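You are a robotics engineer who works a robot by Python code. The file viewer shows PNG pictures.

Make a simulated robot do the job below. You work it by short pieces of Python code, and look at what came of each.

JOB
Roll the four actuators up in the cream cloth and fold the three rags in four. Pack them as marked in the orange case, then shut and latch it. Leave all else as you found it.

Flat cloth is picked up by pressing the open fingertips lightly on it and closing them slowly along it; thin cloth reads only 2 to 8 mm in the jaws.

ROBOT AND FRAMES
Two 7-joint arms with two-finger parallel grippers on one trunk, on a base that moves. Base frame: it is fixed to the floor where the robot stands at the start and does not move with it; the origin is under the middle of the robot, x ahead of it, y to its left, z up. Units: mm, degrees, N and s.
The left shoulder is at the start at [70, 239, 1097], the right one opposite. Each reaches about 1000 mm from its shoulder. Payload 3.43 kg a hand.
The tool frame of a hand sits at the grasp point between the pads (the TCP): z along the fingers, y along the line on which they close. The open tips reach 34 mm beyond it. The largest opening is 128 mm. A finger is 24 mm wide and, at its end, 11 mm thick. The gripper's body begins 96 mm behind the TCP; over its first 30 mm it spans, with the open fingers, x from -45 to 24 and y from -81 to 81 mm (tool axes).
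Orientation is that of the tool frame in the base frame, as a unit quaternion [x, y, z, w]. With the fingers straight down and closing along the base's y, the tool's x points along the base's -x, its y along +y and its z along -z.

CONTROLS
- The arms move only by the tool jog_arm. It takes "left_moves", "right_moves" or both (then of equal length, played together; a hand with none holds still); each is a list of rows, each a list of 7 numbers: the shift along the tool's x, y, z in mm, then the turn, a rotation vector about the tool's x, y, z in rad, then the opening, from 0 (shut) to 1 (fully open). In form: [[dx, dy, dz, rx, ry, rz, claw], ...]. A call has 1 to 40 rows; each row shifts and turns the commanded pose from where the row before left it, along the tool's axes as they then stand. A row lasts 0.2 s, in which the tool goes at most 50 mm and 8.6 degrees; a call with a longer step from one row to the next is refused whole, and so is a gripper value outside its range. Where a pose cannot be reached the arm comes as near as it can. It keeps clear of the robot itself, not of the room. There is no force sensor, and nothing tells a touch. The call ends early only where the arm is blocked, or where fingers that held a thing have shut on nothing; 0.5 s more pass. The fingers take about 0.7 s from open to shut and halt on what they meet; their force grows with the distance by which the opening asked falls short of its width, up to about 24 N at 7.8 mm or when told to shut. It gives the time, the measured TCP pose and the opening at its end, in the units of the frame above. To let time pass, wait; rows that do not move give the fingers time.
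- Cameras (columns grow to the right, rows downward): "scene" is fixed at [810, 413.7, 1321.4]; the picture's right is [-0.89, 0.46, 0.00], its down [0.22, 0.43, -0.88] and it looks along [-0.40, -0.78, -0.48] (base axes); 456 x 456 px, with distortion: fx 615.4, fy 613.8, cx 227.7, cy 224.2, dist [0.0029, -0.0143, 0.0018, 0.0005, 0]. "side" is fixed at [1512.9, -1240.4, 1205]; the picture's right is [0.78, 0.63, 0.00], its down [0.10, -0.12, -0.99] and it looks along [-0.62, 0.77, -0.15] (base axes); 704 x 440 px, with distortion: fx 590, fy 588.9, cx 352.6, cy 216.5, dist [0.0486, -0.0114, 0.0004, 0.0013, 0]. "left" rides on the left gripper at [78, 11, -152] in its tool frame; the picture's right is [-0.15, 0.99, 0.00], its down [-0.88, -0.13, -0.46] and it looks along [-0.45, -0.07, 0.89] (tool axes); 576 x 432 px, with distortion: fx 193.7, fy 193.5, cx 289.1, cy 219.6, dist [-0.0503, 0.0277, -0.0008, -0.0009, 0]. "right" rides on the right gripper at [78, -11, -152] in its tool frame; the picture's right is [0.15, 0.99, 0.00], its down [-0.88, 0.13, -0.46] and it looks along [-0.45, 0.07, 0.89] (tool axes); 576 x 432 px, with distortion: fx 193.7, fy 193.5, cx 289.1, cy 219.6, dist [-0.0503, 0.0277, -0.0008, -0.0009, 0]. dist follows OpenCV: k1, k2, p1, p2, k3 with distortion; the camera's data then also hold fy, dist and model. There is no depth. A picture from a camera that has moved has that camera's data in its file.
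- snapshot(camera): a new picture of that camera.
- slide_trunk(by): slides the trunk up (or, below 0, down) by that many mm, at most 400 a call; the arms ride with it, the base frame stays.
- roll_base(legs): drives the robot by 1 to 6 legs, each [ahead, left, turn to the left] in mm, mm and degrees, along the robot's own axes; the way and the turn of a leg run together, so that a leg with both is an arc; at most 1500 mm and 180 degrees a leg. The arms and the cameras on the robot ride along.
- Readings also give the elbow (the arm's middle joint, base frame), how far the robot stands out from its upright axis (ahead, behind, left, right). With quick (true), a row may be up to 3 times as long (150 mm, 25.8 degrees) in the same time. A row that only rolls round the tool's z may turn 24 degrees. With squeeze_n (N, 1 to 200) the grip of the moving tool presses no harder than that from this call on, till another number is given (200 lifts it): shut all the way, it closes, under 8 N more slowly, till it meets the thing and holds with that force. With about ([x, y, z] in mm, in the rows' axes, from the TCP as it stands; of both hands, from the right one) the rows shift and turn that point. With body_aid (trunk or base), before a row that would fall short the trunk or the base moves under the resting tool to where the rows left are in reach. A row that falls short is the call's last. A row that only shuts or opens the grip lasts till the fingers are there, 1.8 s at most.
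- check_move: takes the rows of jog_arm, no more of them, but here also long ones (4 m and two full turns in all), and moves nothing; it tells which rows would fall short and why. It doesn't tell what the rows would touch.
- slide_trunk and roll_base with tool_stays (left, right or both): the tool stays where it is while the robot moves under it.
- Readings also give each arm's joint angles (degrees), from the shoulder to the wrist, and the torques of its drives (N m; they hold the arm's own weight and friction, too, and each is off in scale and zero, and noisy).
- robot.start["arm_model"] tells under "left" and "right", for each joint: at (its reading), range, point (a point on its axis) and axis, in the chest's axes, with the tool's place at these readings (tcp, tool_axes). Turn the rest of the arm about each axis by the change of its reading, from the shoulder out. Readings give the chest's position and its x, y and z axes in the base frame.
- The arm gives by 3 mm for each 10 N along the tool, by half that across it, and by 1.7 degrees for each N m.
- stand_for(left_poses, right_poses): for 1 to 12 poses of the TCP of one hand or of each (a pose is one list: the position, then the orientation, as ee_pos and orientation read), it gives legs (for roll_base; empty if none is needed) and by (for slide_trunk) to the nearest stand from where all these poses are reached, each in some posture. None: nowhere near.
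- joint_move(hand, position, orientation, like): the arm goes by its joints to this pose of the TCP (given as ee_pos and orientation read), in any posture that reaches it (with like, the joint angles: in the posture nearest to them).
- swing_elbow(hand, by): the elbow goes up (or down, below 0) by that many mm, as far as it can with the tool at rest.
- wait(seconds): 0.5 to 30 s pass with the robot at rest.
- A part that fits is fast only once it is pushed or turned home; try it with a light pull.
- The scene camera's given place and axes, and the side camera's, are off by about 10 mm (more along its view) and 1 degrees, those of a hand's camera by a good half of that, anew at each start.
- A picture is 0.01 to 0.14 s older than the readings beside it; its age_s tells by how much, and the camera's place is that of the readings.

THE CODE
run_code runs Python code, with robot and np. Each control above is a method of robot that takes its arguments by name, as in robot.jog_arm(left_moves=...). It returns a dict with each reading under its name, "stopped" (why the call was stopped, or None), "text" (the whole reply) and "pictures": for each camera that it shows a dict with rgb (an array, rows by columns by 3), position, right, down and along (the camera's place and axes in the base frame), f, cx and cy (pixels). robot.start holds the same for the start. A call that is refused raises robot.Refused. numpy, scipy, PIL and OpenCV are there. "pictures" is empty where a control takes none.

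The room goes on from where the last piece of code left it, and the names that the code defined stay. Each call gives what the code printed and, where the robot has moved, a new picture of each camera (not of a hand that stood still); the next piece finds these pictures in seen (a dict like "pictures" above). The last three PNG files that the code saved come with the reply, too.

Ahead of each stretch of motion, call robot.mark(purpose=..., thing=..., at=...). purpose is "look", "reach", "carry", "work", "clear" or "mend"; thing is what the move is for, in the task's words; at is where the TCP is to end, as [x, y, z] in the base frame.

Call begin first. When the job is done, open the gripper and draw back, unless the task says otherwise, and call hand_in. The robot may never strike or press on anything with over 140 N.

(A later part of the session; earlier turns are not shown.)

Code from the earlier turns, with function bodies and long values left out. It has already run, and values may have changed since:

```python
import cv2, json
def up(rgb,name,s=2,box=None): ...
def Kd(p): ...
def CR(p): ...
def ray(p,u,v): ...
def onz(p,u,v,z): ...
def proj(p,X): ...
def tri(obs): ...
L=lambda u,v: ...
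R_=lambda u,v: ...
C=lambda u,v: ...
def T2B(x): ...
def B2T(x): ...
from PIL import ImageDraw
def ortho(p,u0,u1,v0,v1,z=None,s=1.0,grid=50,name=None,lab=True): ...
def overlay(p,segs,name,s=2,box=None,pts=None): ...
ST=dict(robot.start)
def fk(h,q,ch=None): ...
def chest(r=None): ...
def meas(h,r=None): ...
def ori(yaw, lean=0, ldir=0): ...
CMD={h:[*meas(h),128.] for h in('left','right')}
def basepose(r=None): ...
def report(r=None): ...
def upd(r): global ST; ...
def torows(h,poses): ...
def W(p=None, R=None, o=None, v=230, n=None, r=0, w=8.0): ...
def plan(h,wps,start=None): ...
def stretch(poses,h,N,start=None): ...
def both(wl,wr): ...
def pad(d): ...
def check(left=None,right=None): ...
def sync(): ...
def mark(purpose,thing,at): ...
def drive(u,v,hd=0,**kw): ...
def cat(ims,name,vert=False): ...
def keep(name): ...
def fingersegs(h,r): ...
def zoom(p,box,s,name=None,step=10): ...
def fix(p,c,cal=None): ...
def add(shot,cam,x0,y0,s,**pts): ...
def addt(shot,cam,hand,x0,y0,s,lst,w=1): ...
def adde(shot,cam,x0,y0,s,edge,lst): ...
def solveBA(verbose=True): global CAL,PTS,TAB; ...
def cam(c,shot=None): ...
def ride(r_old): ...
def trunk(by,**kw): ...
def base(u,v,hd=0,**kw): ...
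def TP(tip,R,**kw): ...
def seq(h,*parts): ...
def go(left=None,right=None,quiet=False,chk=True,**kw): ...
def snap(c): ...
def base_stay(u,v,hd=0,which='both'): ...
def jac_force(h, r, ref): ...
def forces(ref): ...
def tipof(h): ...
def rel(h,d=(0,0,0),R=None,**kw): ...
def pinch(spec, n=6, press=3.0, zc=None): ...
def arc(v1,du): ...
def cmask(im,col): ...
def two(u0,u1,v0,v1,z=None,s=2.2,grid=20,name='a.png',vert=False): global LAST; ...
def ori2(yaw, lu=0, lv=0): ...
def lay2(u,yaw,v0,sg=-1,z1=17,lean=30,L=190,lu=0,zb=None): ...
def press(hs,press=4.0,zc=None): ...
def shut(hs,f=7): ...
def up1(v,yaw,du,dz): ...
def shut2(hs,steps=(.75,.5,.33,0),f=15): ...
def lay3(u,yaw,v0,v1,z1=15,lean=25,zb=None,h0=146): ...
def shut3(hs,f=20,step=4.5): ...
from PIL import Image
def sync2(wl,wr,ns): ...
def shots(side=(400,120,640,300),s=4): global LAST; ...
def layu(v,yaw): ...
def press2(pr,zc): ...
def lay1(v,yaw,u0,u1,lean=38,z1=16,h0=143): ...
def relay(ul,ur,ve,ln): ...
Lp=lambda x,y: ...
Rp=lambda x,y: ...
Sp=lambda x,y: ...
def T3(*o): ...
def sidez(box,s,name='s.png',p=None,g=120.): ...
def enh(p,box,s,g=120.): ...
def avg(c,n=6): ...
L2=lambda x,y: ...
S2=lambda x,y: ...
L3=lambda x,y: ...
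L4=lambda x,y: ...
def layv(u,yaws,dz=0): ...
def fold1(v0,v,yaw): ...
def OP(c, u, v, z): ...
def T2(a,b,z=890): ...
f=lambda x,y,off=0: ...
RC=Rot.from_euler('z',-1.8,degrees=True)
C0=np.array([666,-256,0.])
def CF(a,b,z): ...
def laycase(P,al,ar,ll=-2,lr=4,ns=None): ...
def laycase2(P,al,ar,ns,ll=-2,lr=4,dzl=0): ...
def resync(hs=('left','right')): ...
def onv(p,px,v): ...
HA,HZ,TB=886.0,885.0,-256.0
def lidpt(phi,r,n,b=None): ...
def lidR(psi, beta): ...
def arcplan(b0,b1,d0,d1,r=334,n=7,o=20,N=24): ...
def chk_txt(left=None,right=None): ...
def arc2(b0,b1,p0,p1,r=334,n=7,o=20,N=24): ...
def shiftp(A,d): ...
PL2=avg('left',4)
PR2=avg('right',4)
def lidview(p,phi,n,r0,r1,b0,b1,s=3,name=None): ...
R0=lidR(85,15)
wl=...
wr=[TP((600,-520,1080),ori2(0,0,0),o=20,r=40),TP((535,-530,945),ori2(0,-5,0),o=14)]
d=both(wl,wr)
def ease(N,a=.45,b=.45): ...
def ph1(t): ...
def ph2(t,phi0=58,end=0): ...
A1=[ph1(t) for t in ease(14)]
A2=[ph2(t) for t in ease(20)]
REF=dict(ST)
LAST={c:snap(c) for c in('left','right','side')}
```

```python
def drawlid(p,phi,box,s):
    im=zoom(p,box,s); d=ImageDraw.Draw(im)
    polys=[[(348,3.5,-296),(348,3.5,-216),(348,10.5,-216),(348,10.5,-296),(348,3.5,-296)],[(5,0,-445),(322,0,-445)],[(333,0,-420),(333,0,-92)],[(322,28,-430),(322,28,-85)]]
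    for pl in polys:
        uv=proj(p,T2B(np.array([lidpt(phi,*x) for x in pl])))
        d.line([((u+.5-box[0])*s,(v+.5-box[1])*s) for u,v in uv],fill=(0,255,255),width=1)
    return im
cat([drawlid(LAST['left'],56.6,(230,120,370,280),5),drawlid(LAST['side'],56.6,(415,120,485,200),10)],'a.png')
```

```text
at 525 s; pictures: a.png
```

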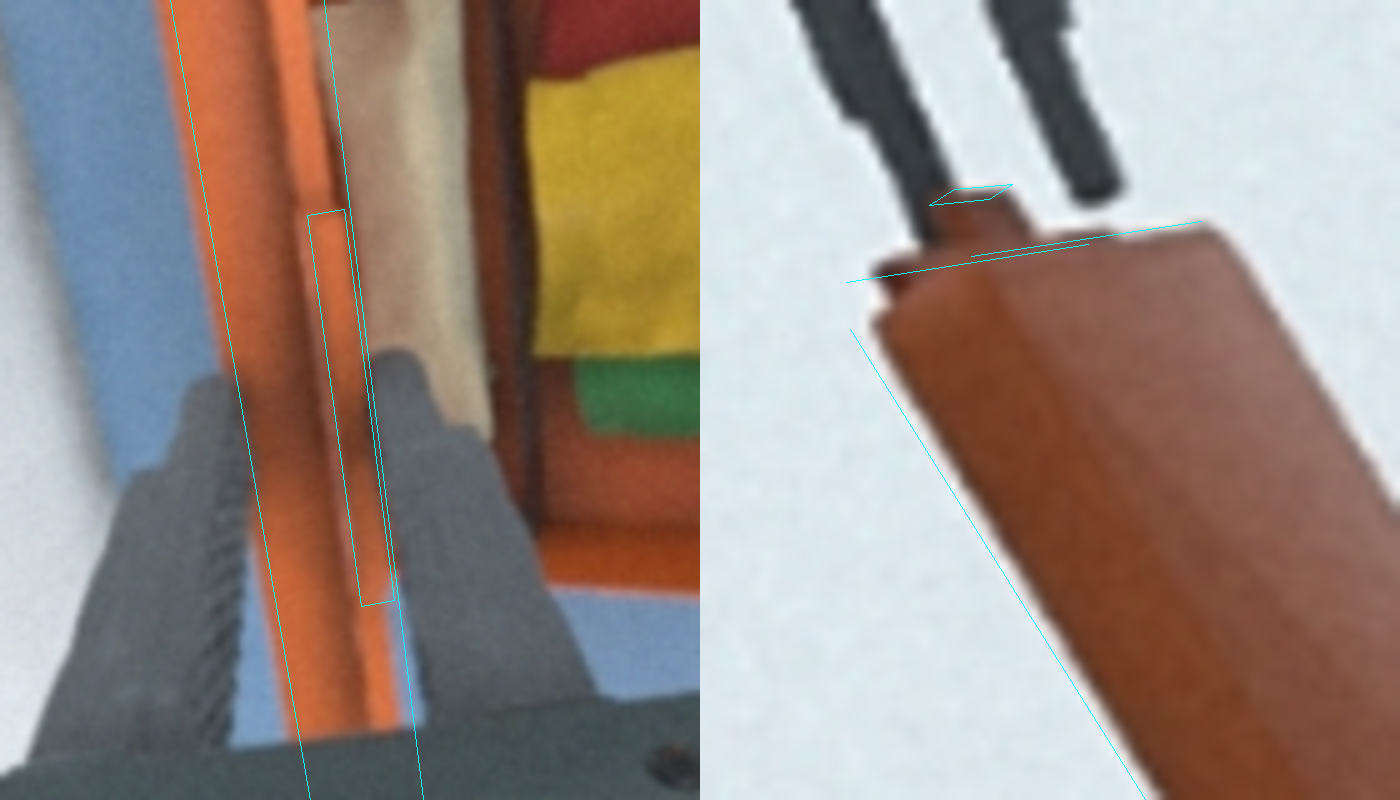

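```python
wt=np.array([.35,.6,.85]+[1]*12+[.85,.65,.45,.33,.28,.25]); ts=np.cumsum(wt)/wt.sum()
A2=[ph2(t,56.6,-1.3) for t in ts]
mark('work','lid of the orange case',A2[-1][0])
go(left=A2)
LAST={c:snap(c) for c in('left','right','side','scene')}
cat([Image.fromarray(LAST[c]['rgb']).resize((864,648),Image.BICUBIC) for c in('left','right')],'a.png')
zoom(LAST['side'],(320,190,540,330),5,'s.png')
zoom(LAST['scene'],(80,240,400,456),3.5,'c.png')
```

```text
t 529.9 stopped None base [ 133.4 -239.8   -1.2] chest z 1379.4
left tcp [ 566.5 -251.2  915.8] tip [ 590.6 -252.1  891.8] err [ 0.8  1.7 -0.9] rerr 0.3 open 90.8 q [75.1, -1.9, -135.4, 123.2, -158.5, 100.9, 54.1] elb [ 612.6  -42.7 1247. ]
   tau [14.64, -2.82, 10.66, -0.55, -0.28, 0.06, -0.45]
right tcp [ 530.4 -529.9  979.5] tip [ 533.2 -530.1  945.6] err [-1.7  0.1  0.6] rerr 0.4 open 15.6 q [89.0, 57.5, -123.2, 136.7, -121.9, 67.7, 85.6] elb [ 443.8 -828.2 1357. ]
   tau [16.72, -0.87, 7.97, 6.71, -0.18, -0.08, -0.1]
at 530 s; pictures: scene, left, side, a.png, s.png, c.png
```

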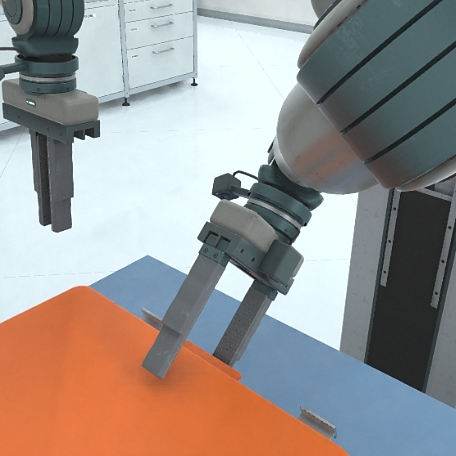

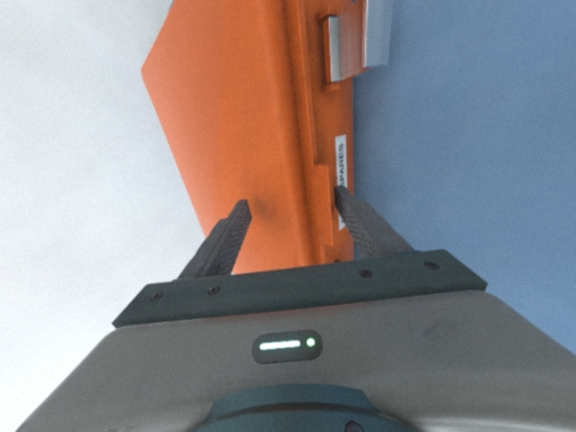

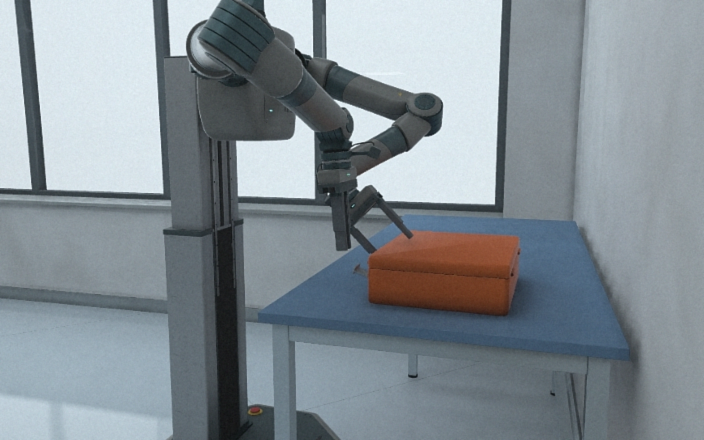

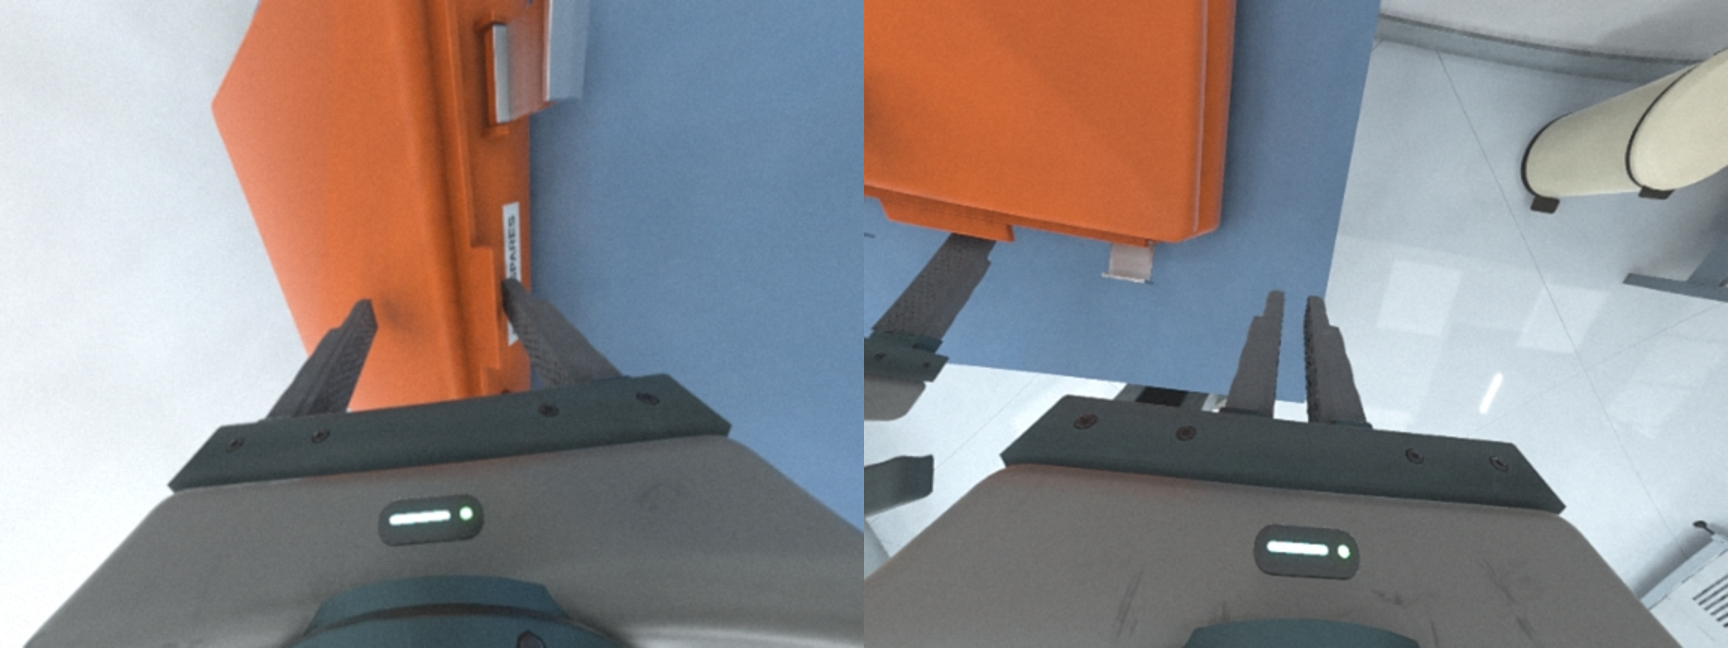

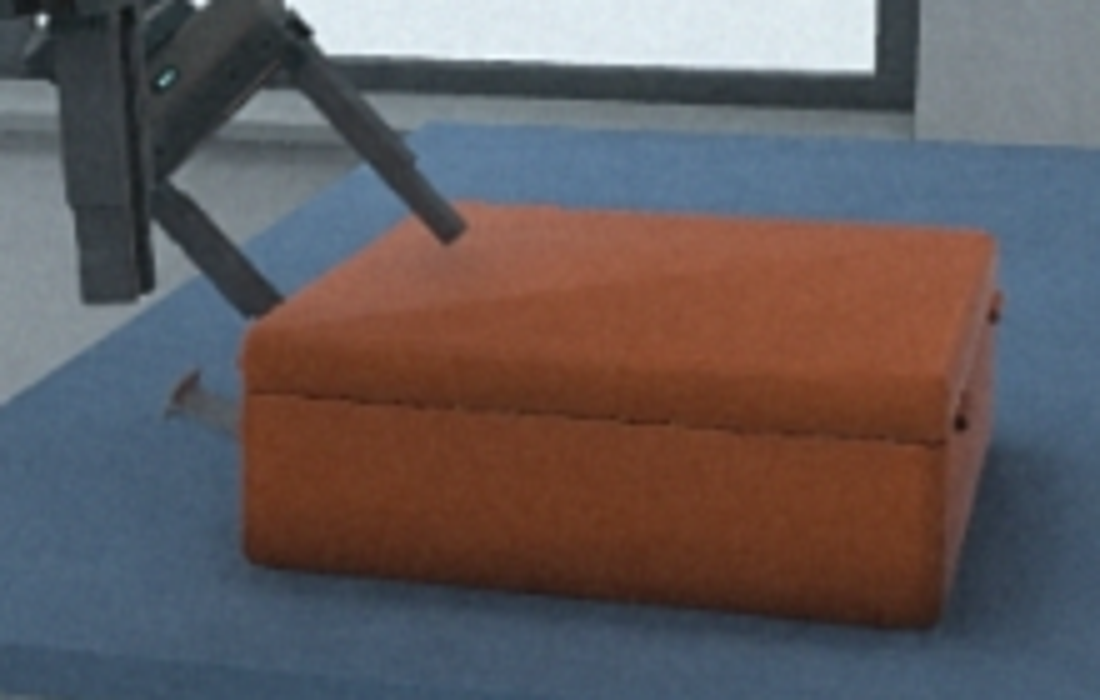

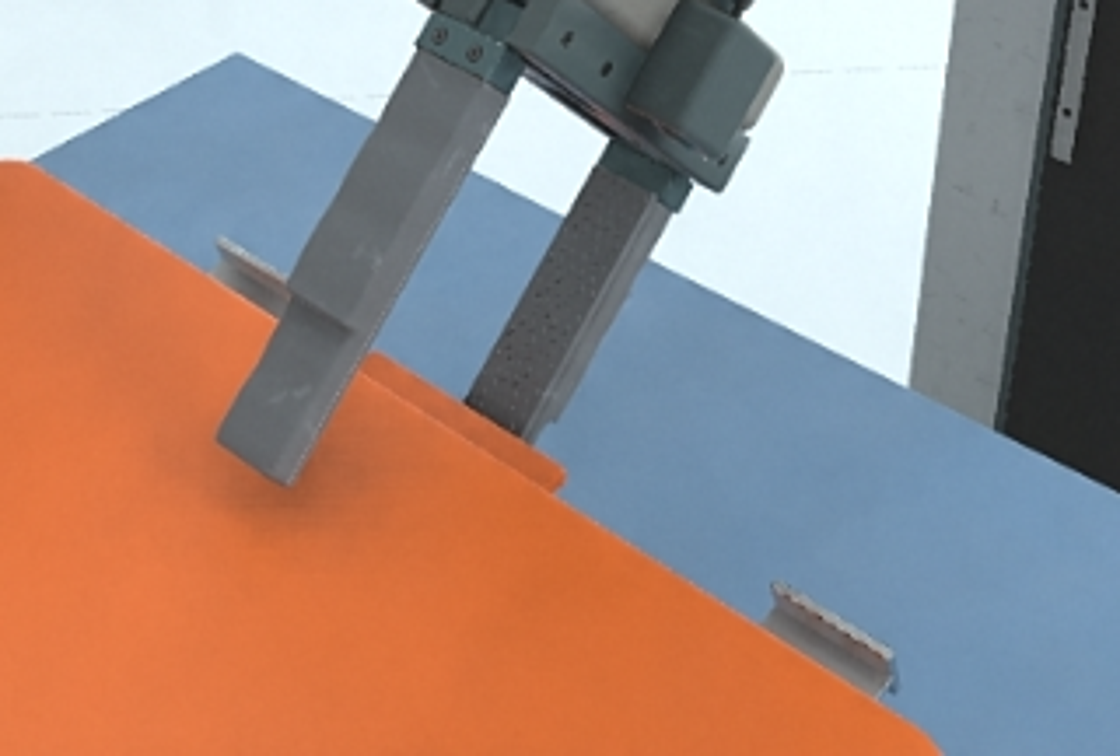

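```python
PL3=avg('left',5); PR3=avg('right',5); PS3=avg('side',5); PC3=avg('scene',3)
cat([zoom(PL3,(300,0,410,110),8),zoom(PR3,(140,135,220,215),11)],'a.png')
cat([zoom(PS3,(345,250,385,290),20),zoom(PC3,(285,395,345,455),13.3)],'b.png')
```

```text
at 530 s; pictures: a.png, b.png
```

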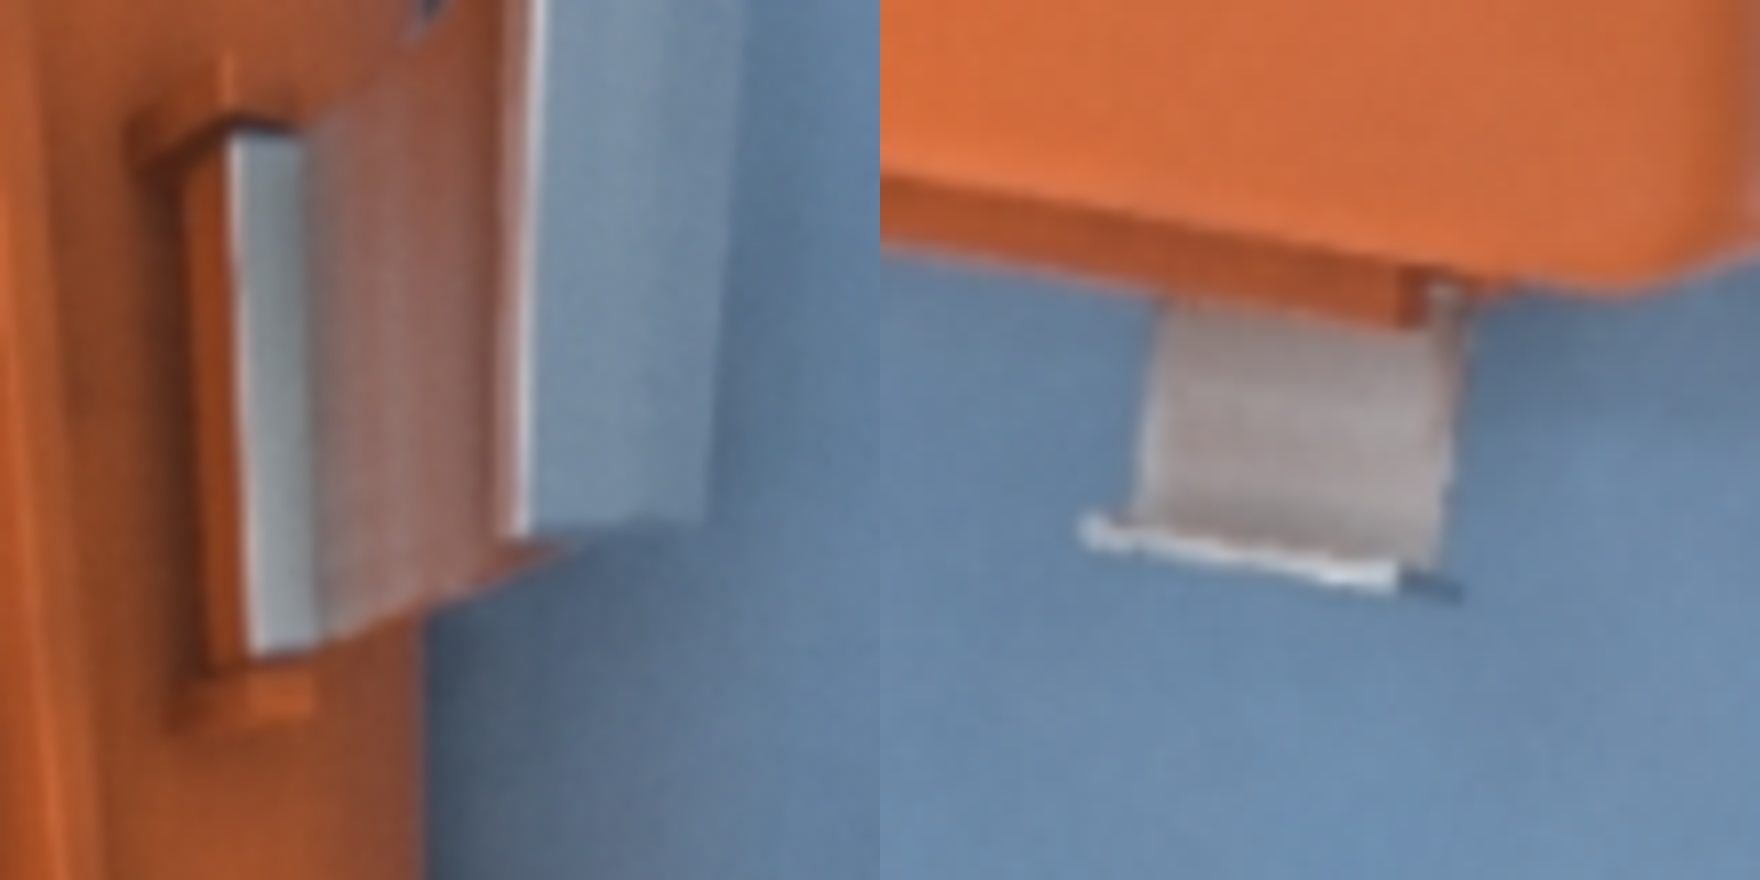

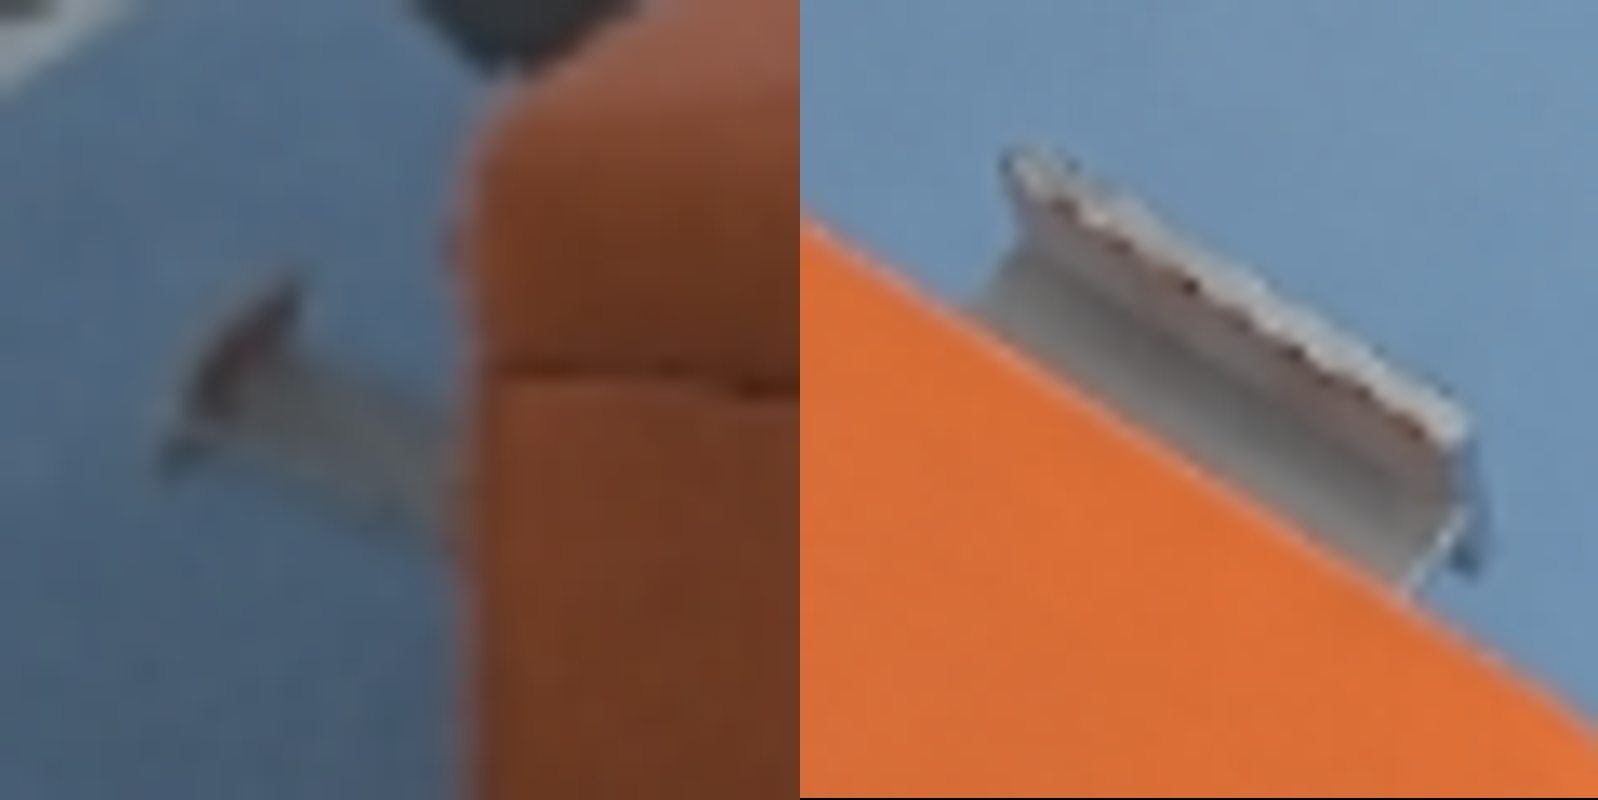

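```python
def toCase(X): 
    q=RC.inv().apply(np.array(X)-C0); return q+[666,-256,0]
def TC(*o):
    X,e=tri([(p,u-.5,v-.5) for p,u,v in o]); return toCase(B2T(X)).round(1),e
def onb(p,u,v,b):
    o,d=ray(p,u-.5,v-.5); o=toCase(B2T(o)); d=RC.inv().apply(B2T(d)); return (o+d*(b-o[1])/d[1]).round(1)
def ona(p,u,v,a):
    o,d=ray(p,u-.5,v-.5); o=toCase(B2T(o)); d=RC.inv().apply(B2T(d)); return (o+d*(a-o[0])/d[0]).round(1)
print('hook L',TC((PL3,365,66.9),(PR3,158.6,183.2)))
print('outer lip R',TC((PR3,192.9,189.4),(PS3,353.5,273.9)))
print('hook R',TC((PR3,186.8,187),(PS3,355.0,267.7)))
for a in (555,560,565): print(a,'hinge inner L',ona(PL3,331.5,81.9,a),'R',ona(PL3,329,16.5,a),'plate base',ona(PL3,339.8,80.6,a),ona(PL3,337.8,17,a))
for b in(-352,-356,-360): print(b,'outer L',onb(PL3,388.1,65.2,b),onb(PL3,365,66.9,b))
print('left latch hook',[toCase(B2T(onz(PC3,285+x/13.3-.5,395+y/13.3-.5,875))).round(1) for x,y in[(215,155),(660,430)]])
print('left latch from above',[toCase(B2T(onz(PR2,x,y,875))).round(1) for x,y in[(144,180.5),(161,184),(236.5,196.3),(251,199)]])
```

```text
hook L (array([ 519.8, -357. ,  871.2]), [0.6, 0.6])
outer lip R (array([ 515.1, -397.9,  856. ]), [1.4, 1.4])
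hook R (array([ 520.3, -396.4,  871.2]), [0.3, 0.3])
555 hinge inner L [ 555.  -356.3  858.5] R [ 555.  -395.9  858.1] plate base [ 555.  -357.4  845.9] [ 555.  -397.5  846.4]
560 hinge inner L [ 560.  -357.5  851. ] R [ 560.  -399.   850.6] plate base [ 560.  -358.7  837.8] [ 560.  -400.6  838.3]
565 hinge inner L [ 565.  -358.7  843.5] R [ 565.  -402.   843.1] plate base [ 565.  -360.   829.8] [ 565.  -403.8  830.3]
-352 outer L [ 501.6 -352.   881.3] [ 507.7 -352.   896.8]
-356 outer L [ 511.3 -356.   856.4] [ 518.5 -356.   874.8]
-360 outer L [ 521.  -360.   831.6] [ 529.3 -360.   852.7]
left latch hook [array([ 521.9, -156.3,  875. ]), array([ 521.7, -117.3,  875. ])]
left latch from above [array([ 522.6, -121.9,  875. ]), array([ 520.8, -164.8,  875. ]), array([ 521.4, -362. ,  875. ]), array([ 520.6, -400.7,  875. ])]
at 530 s; pictures: none, as the robot has not moved
```

```python
LH=np.array([559.,853.]); LB={'left':-137.,'right':-377.}
def latR(h,L,lv=0): return RC*ori2(-90 if h=='left' else 0,-L,lv)
def latP(h,th,L,s,gap=0,lv=0):
    c=LH+47*np.array([-np.sin(np.radians(th)),np.cos(np.radians(th))]); l=np.radians(L)
    off=(11 if h=='left' else 12)+gap
    t=c+s*np.array([np.sin(l),-np.cos(l)])-off*np.array([np.cos(l),np.sin(l)])
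    return CF(t[0],LB[h],t[1]),latR(h,L,lv)
def latarc(h,L0,L1,th1=27,N=9,o=0.,lv=0):
    out=[]
    for t in ease(N,.6,.35):
        th=95+(th1-95)*t; tip,R=latP(h,th,L0+(L1-L0)*t,18-3*t,lv=lv); out.append((tip-34*R.as_matrix()[:,2],R,o))
    return out
for L0 in (38,32):
    tl,Rl=latP('left',95,L0,18); tr,Rr=latP('right',95,L0,18)
    wl=[TP(CF(545,-252,894),latR('left',43),o=90,v=110,r=15),TP(CF(500,-228,895),latR('left',L0+2),o=84,v=150,r=20),TP(tl-36*Rl.as_matrix()[:,2]+[0,-12,0],Rl,o=4,v=150,r=12),TP(tl,Rl,o=0,v=80)]
    wr=[TP(CF(505,-480,915),latR('right',L0*.55),o=8,v=110,r=20),TP(tr-36*Rr.as_matrix()[:,2]+[0,-12,0],Rr,o=0,v=130,r=12),TP(tr,Rr,o=0,v=80)]
    d=both(wl,wr)
    print(L0,len(d['left']),chk_txt(left=d['left']+latarc('left',L0,24),right=d['right']+latarc('right',L0,24)))
```

```text
38 12 left hand would fall short: row 9, 11 (row 9: joint 3, 5 at its end (1 is at the shoulder); short by 19.0 mm and 1.0 degrees; another posture of the arm reaches the last pose; with body_aid the robot looks for a place from which the rows are in reach)
right hand would fall short: row 3, 4, 5, 6, 7 (row 3: joint 4 at its end (1 is at the shoulder); short by 6.0 mm and 1.0 degrees; another posture of the arm reaches the last pose; with body_aid the robot looks for a place from which the rows are in reach)
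32 12 left hand would fall short: row 11 (row 11: joint 3, 5 at its end (1 is at the shoulder); short by 12.0 mm and 0.0 degrees; another posture of the arm reaches the last pose; with body_aid the robot looks for a place from which the rows are in reach)
right hand would fall short: row 4, 5 (row 4: joint 4 at its end (1 is at the shoulder); short by 17.0 mm and 3.0 degrees; another posture of the arm reaches the last pose; with body_aid the robot looks for a place from which the rows are in reach)
at 530 s; pictures: scene, side
```

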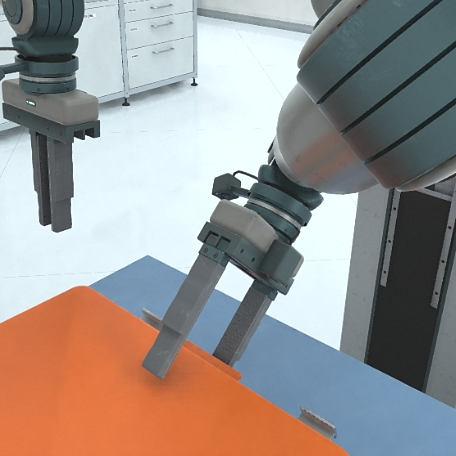

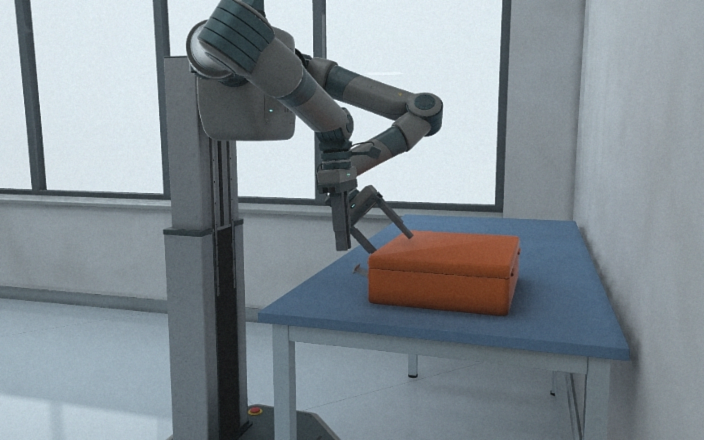

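```python
for du in (80,110,150):
  for L0 in (38,32):
    D=np.array([du,0,0.])
    tl,Rl=latP('left',95,L0,18); tr,Rr=latP('right',95,L0,18)
    wl=[TP(tl-40*Rl.as_matrix()[:,2]+[0,-25,0]+D,Rl,o=6,v=150,r=15),TP(tl+D,Rl,o=0,v=80)]
    wr=[TP(tr-40*Rr.as_matrix()[:,2]+[0,-25,0]+D,Rr,o=0,v=150,r=15),TP(tr+D,Rr,o=0,v=80)]
    d=both(wl,wr)
    print(du,L0,len(d['left']),chk_txt(left=d['left']+shiftp(latarc('left',L0,24),D),right=d['right']+shiftp(latarc('right',L0,24),D)))
```

```text
80 38 10 left hand would fall short: row 8 (row 8: joint 3, 5 at its end (1 is at the shoulder); short by 13.0 mm and 1.0 degrees; another posture of the arm reaches the last pose; with body_aid the robot looks for a place from which the rows are in reach)
right hand would fall short: row 5, 6 (row 5: joint 5 at its end (1 is at the shoulder); short by 10.0 mm and 2.0 degrees; another posture of the arm reaches the last pose; with body_aid the robot looks for a place from which the rows are in reach)
80 32 10 every row is in reach
110 38 10 left hand would fall short: row 8 (row 8: joint 3, 5 at its end (1 is at the shoulder); short by 10.0 mm and 1.0 degrees; another posture of the arm reaches the last pose; with body_aid the robot looks for a place from which the rows are in reach)
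right hand would fall short: row 6 (row 6: joint 5 at its end (1 is at the shoulder); short by 28.0 mm and 6.0 degrees; another posture of the arm reaches the last pose; with body_aid the robot looks for a place from which the rows are in reach)
110 32 10 every row is in reach
150 38 11 right hand would fall short: row 7 (row 7: joint 3, 5 at its end (1 is at the shoulder); short by 8.0 mm and 2.0 degrees; another posture of the arm reaches the last pose; with body_aid the robot looks for a place from which the rows are in reach)
150 32 11 every row is in reach
at 530 s; pictures: scene, side
```

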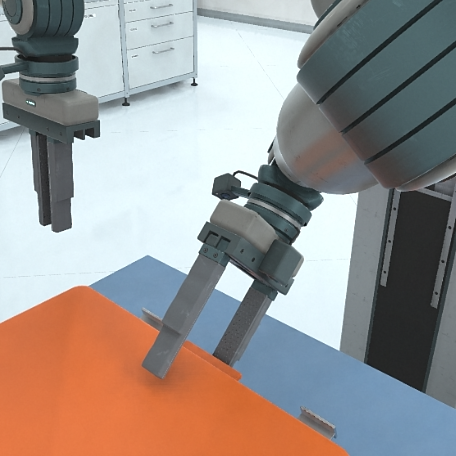

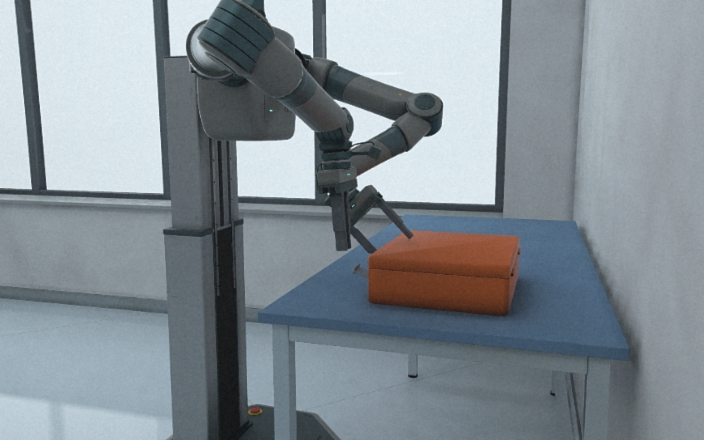

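```python
mark('clear','lid of the orange case',CMD['left'][0]-[100,0,0])
base(33.4,-237.8,-1.2)
resync(['left','right'])
report()
L0=32
tl,Rl=latP('left',95,L0,18); tr,Rr=latP('right',95,L0,18)
wl=[TP(tl-40*Rl.as_matrix()[:,2]+[0,-25,0],Rl,o=6,v=150,r=15),TP(tl,Rl,o=0,v=80)]
wr=[TP(tr-40*Rr.as_matrix()[:,2]+[0,-25,0],Rr,o=0,v=150,r=15),TP(tr,Rr,o=0,v=80)]
d=both(wl,wr)
for h in d: print(h,[ toCase(a[0]+34*a[1].as_matrix()[:,2]).round().tolist()+[round(a[2])] for a in d[h]])
print(chk_txt(left=d['left']+latarc('left',L0,24),right=d['right']+latarc('right',L0,24)))
```

```text
t 531.9 stopped None base [  29.8 -233.1   -1.1] chest z 1379.4
left tcp [ 466.9 -249.8  914.8] tip [ 491.  -250.7  890.8] err [ 1.   1.2 -0.5] rerr 0.0 open 90.8 q [75.1, -1.9, -135.4, 123.1, -158.5, 100.8, 54.0] elb [ 511.6  -40.7 1247. ]
   tau [14.26, -3.9, 10.67, -0.09, -0.37, 0.14, -0.35]
right tcp [ 430.3 -528.4  979.1] tip [ 433.1 -528.6  945.2] err [-0.5 -1.  -0.6] rerr 0.0 open 15.6 q [89.0, 57.5, -123.2, 136.7, -122.0, 67.6, 85.6] elb [ 341.5 -826.7 1357. ]
   tau [16.54, -0.22, 7.91, 7.33, -0.31, 0.07, -0.01]
left [[490.0, -246.0, 888.0, 80], [491.0, -228.0, 882.0, 64], [491.0, -207.0, 876.0, 46], [492.0, -187.0, 869.0, 28], [492.0, -167.0, 863.0, 10], [496.0, -158.0, 855.0, 5], [501.0, -151.0, 847.0, 3], [506.0, -145.0, 839.0, 2], [510.0, -140.0, 832.0, 1], [512.0, -137.0, 828.0, 0]]
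right [[447.0, -522.0, 938.0, 13], [455.0, -500.0, 923.0, 10], [464.0, -477.0, 908.0, 8], [472.0, -454.0, 894.0, 6], [480.0, -432.0, 879.0, 3], [489.0, -409.0, 866.0, 1], [496.0, -396.0, 854.0, 0], [502.0, -389.0, 843.0, 0], [509.0, -381.0, 832.0, 0], [512.0, -377.0, 827.0, 0]]
every row is in reach
at 532 s; pictures: scene, right, left, side
```

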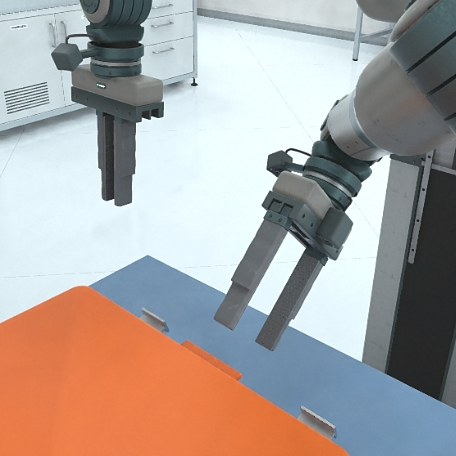

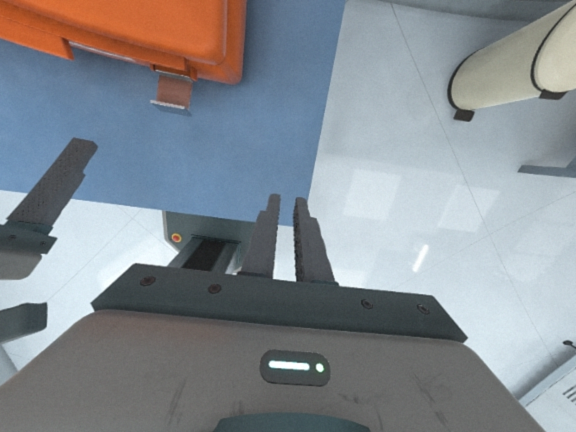

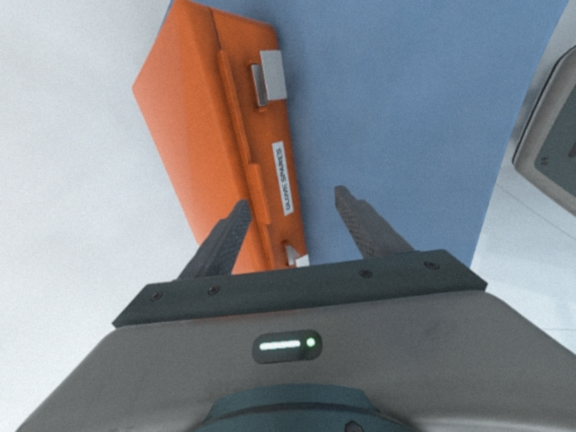

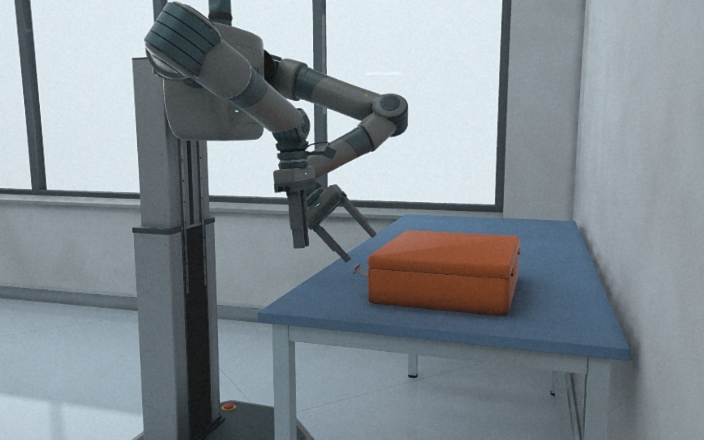

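```python
mark('reach','latches of the orange case',d['left'][-1][0])
go(**d)
def latview(th=86):
    global LAST
    LAST={c:avg(c,2) for c in('left','right','side','scene')}
    ims=[]
    for c,box,s in [('left',(220,110,360,260),5),('right',(220,110,360,260),5)]:
        ims.append(zoom(LAST[c],box,s))
    cat(ims,'a.png')
    cat([zoom(LAST['side'],(325,220,415,310),8),zoom(LAST['scene'],(110,250,370,456),3.5)],'s.png')
latview()
```

```text
t 535.4 stopped None base [  29.8 -233.1   -1.1] chest z 1379.1
left tcp [ 498.1 -131.4  856.5] tip [ 516.2 -132.   827.7] err [-0.   0.2 -0.1] rerr 0.1 open 0.0 q [71.5, 22.7, -131.1, 122.0, -163.6, 80.2, 35.8] elb [ 485.7  139.  1231. ]
   tau [14.55, -0.97, 10.96, -0.18, -0.42, -0.11, -0.44]
right tcp [ 488.5 -372.3  855.6] tip [ 506.5 -373.   826.7] err [-1.3 -0.8 -0.5] rerr 0.2 open 0.0 q [75.4, 20.9, -137.6, 123.1, -163.8, 79.0, 133.0] elb [ 481.9 -614.4 1253. ]
   tau [21.94, -0.17, 6.53, 8.39, -0.63, 0.32, -0.09]
at 535 s; pictures: scene, right, left, side, a.png, s.png
```

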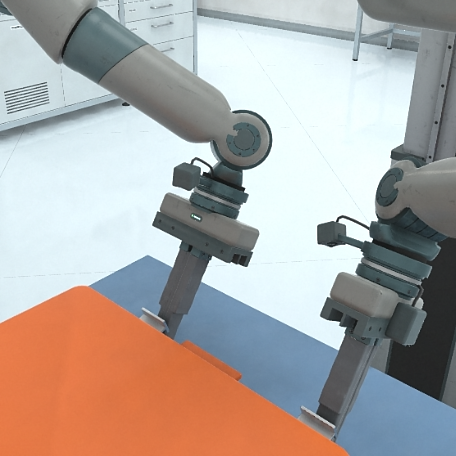

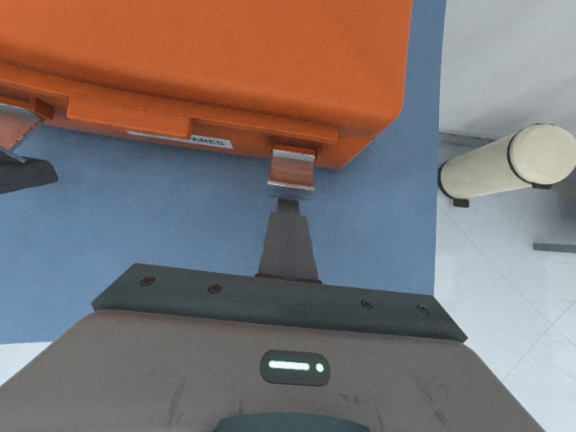

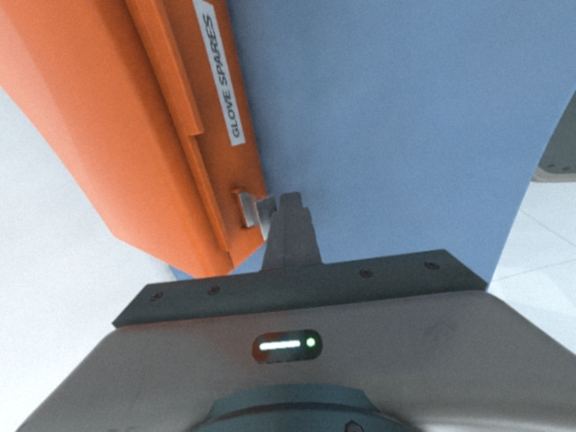

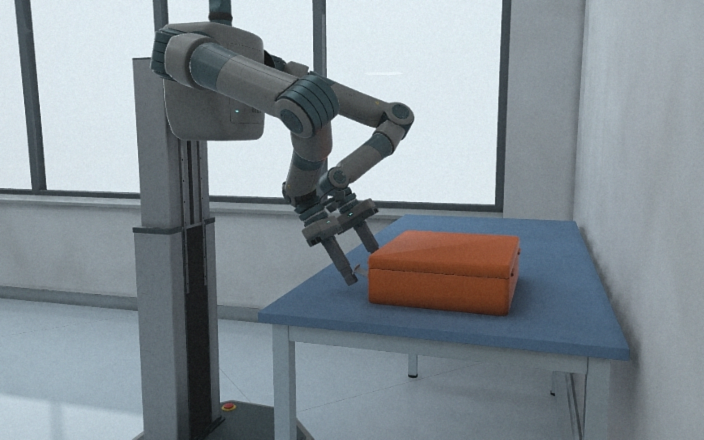

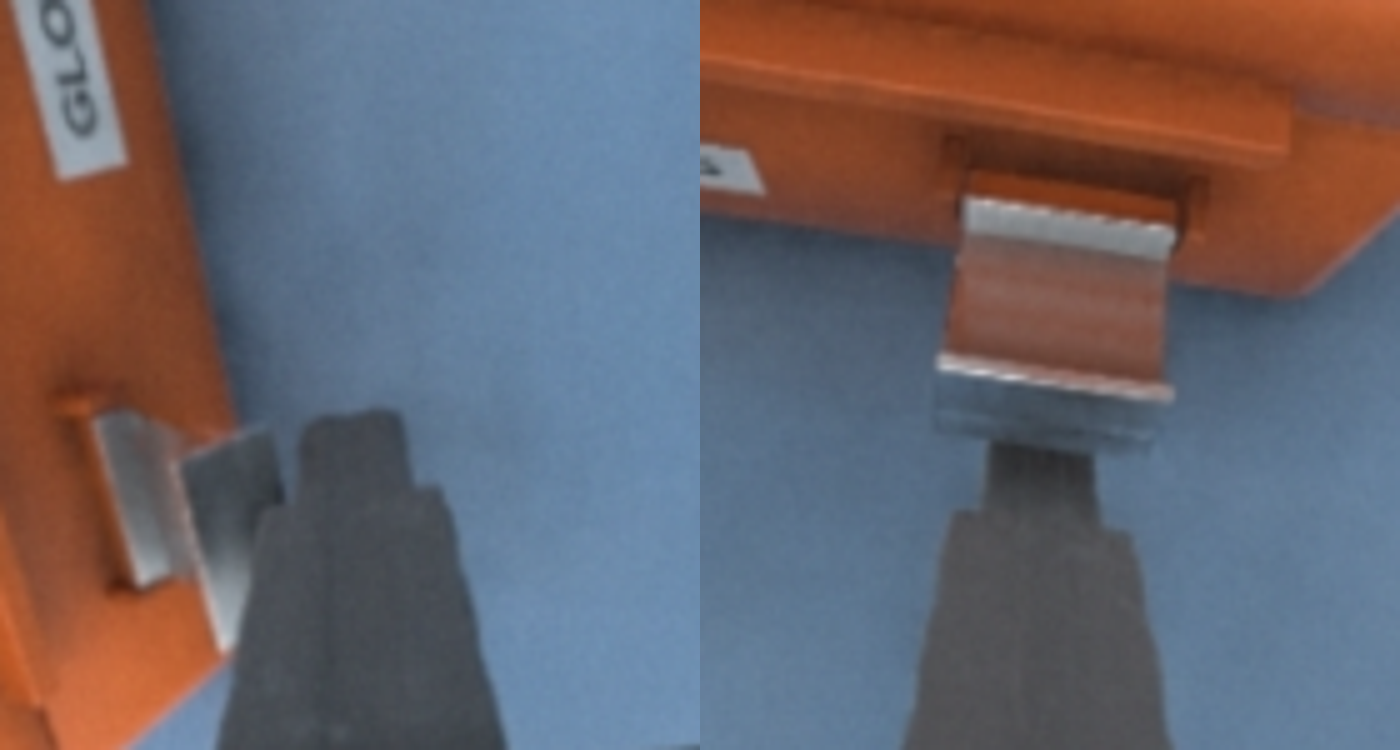

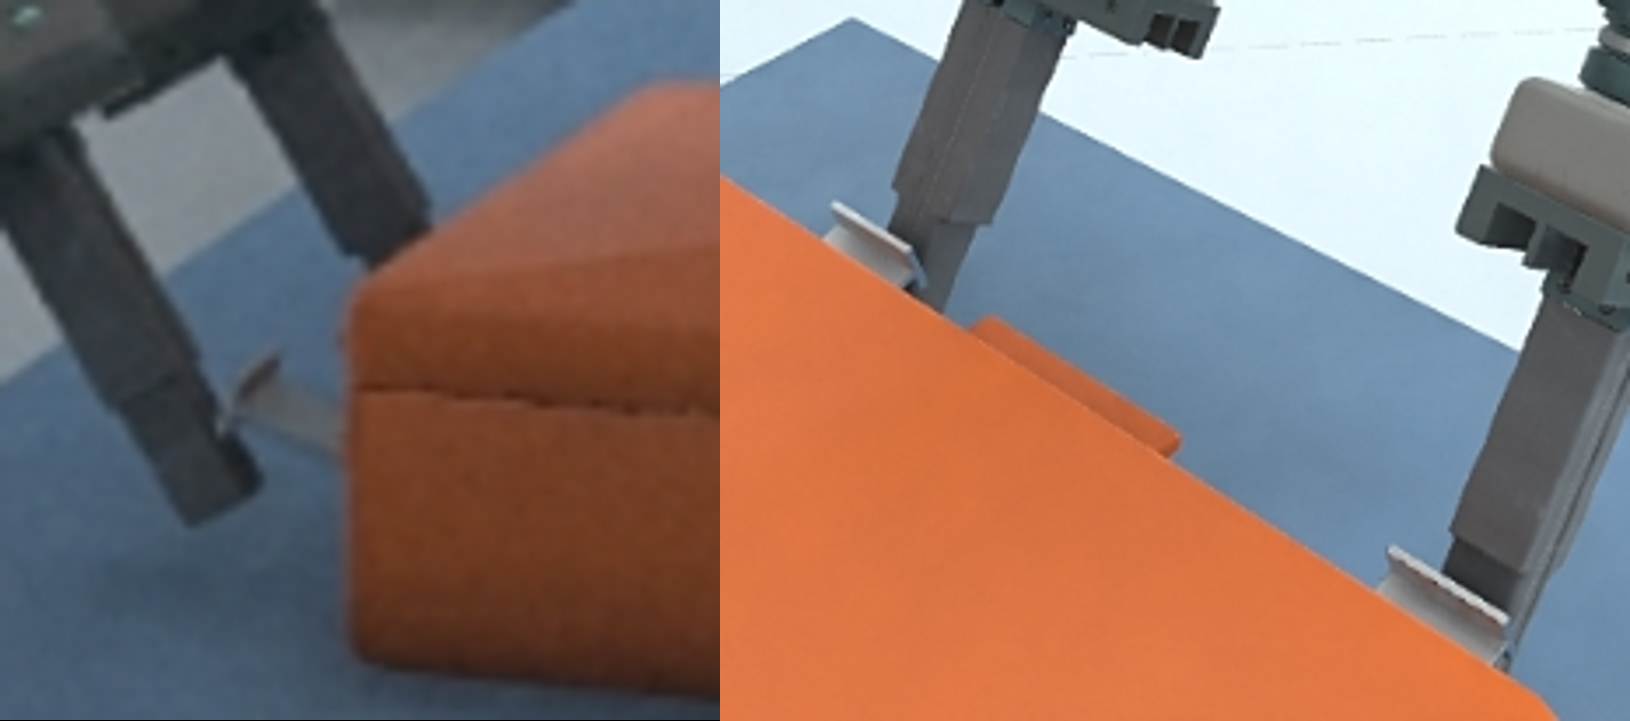

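```python
REF=dict(ST); BEF=LAST
Al=latarc('left',32,24,th1=29,N=9); Ar=latarc('right',32,24,th1=29,N=9)
mark('work','latches of the orange case',Al[-1][0])
go(left=Al,right=Ar)
forces(REF)
latview()
```

```text
t 537.8 stopped None base [  29.8 -233.1   -1.1] chest z 1379.0
left tcp [ 522.9 -132.2  906.9] tip [ 536.9 -132.6  875.9] err [ 0.6  0.2 -0.1] rerr 0.3 open 0.0 q [80.5, 24.8, -127.1, 123.5, -147.2, 72.9, 28.7] elb [ 499.6  151.6 1294. ]
   tau [16.25, -0.62, 11.57, -0.27, -0.37, -0.1, -0.44]
right tcp [ 512.8 -373.7  906.6] tip [ 526.6 -374.1  875.6] err [-1.  -1.4  0. ] rerr 0.2 open 0.0 q [77.6, 29.0, -123.9, 125.0, -148.4, 75.0, 115.9] elb [ 467.1 -665.6 1279. ]
   tau [22.16, -0.65, 8.12, 7.63, -0.59, 0.25, -0.04]
F {'left': [0.2, -0.1, -1.7], 'right': [-0.8, -0.5, 0.5]}
at 538 s; pictures: scene, right, left, side, a.png, s.png
```

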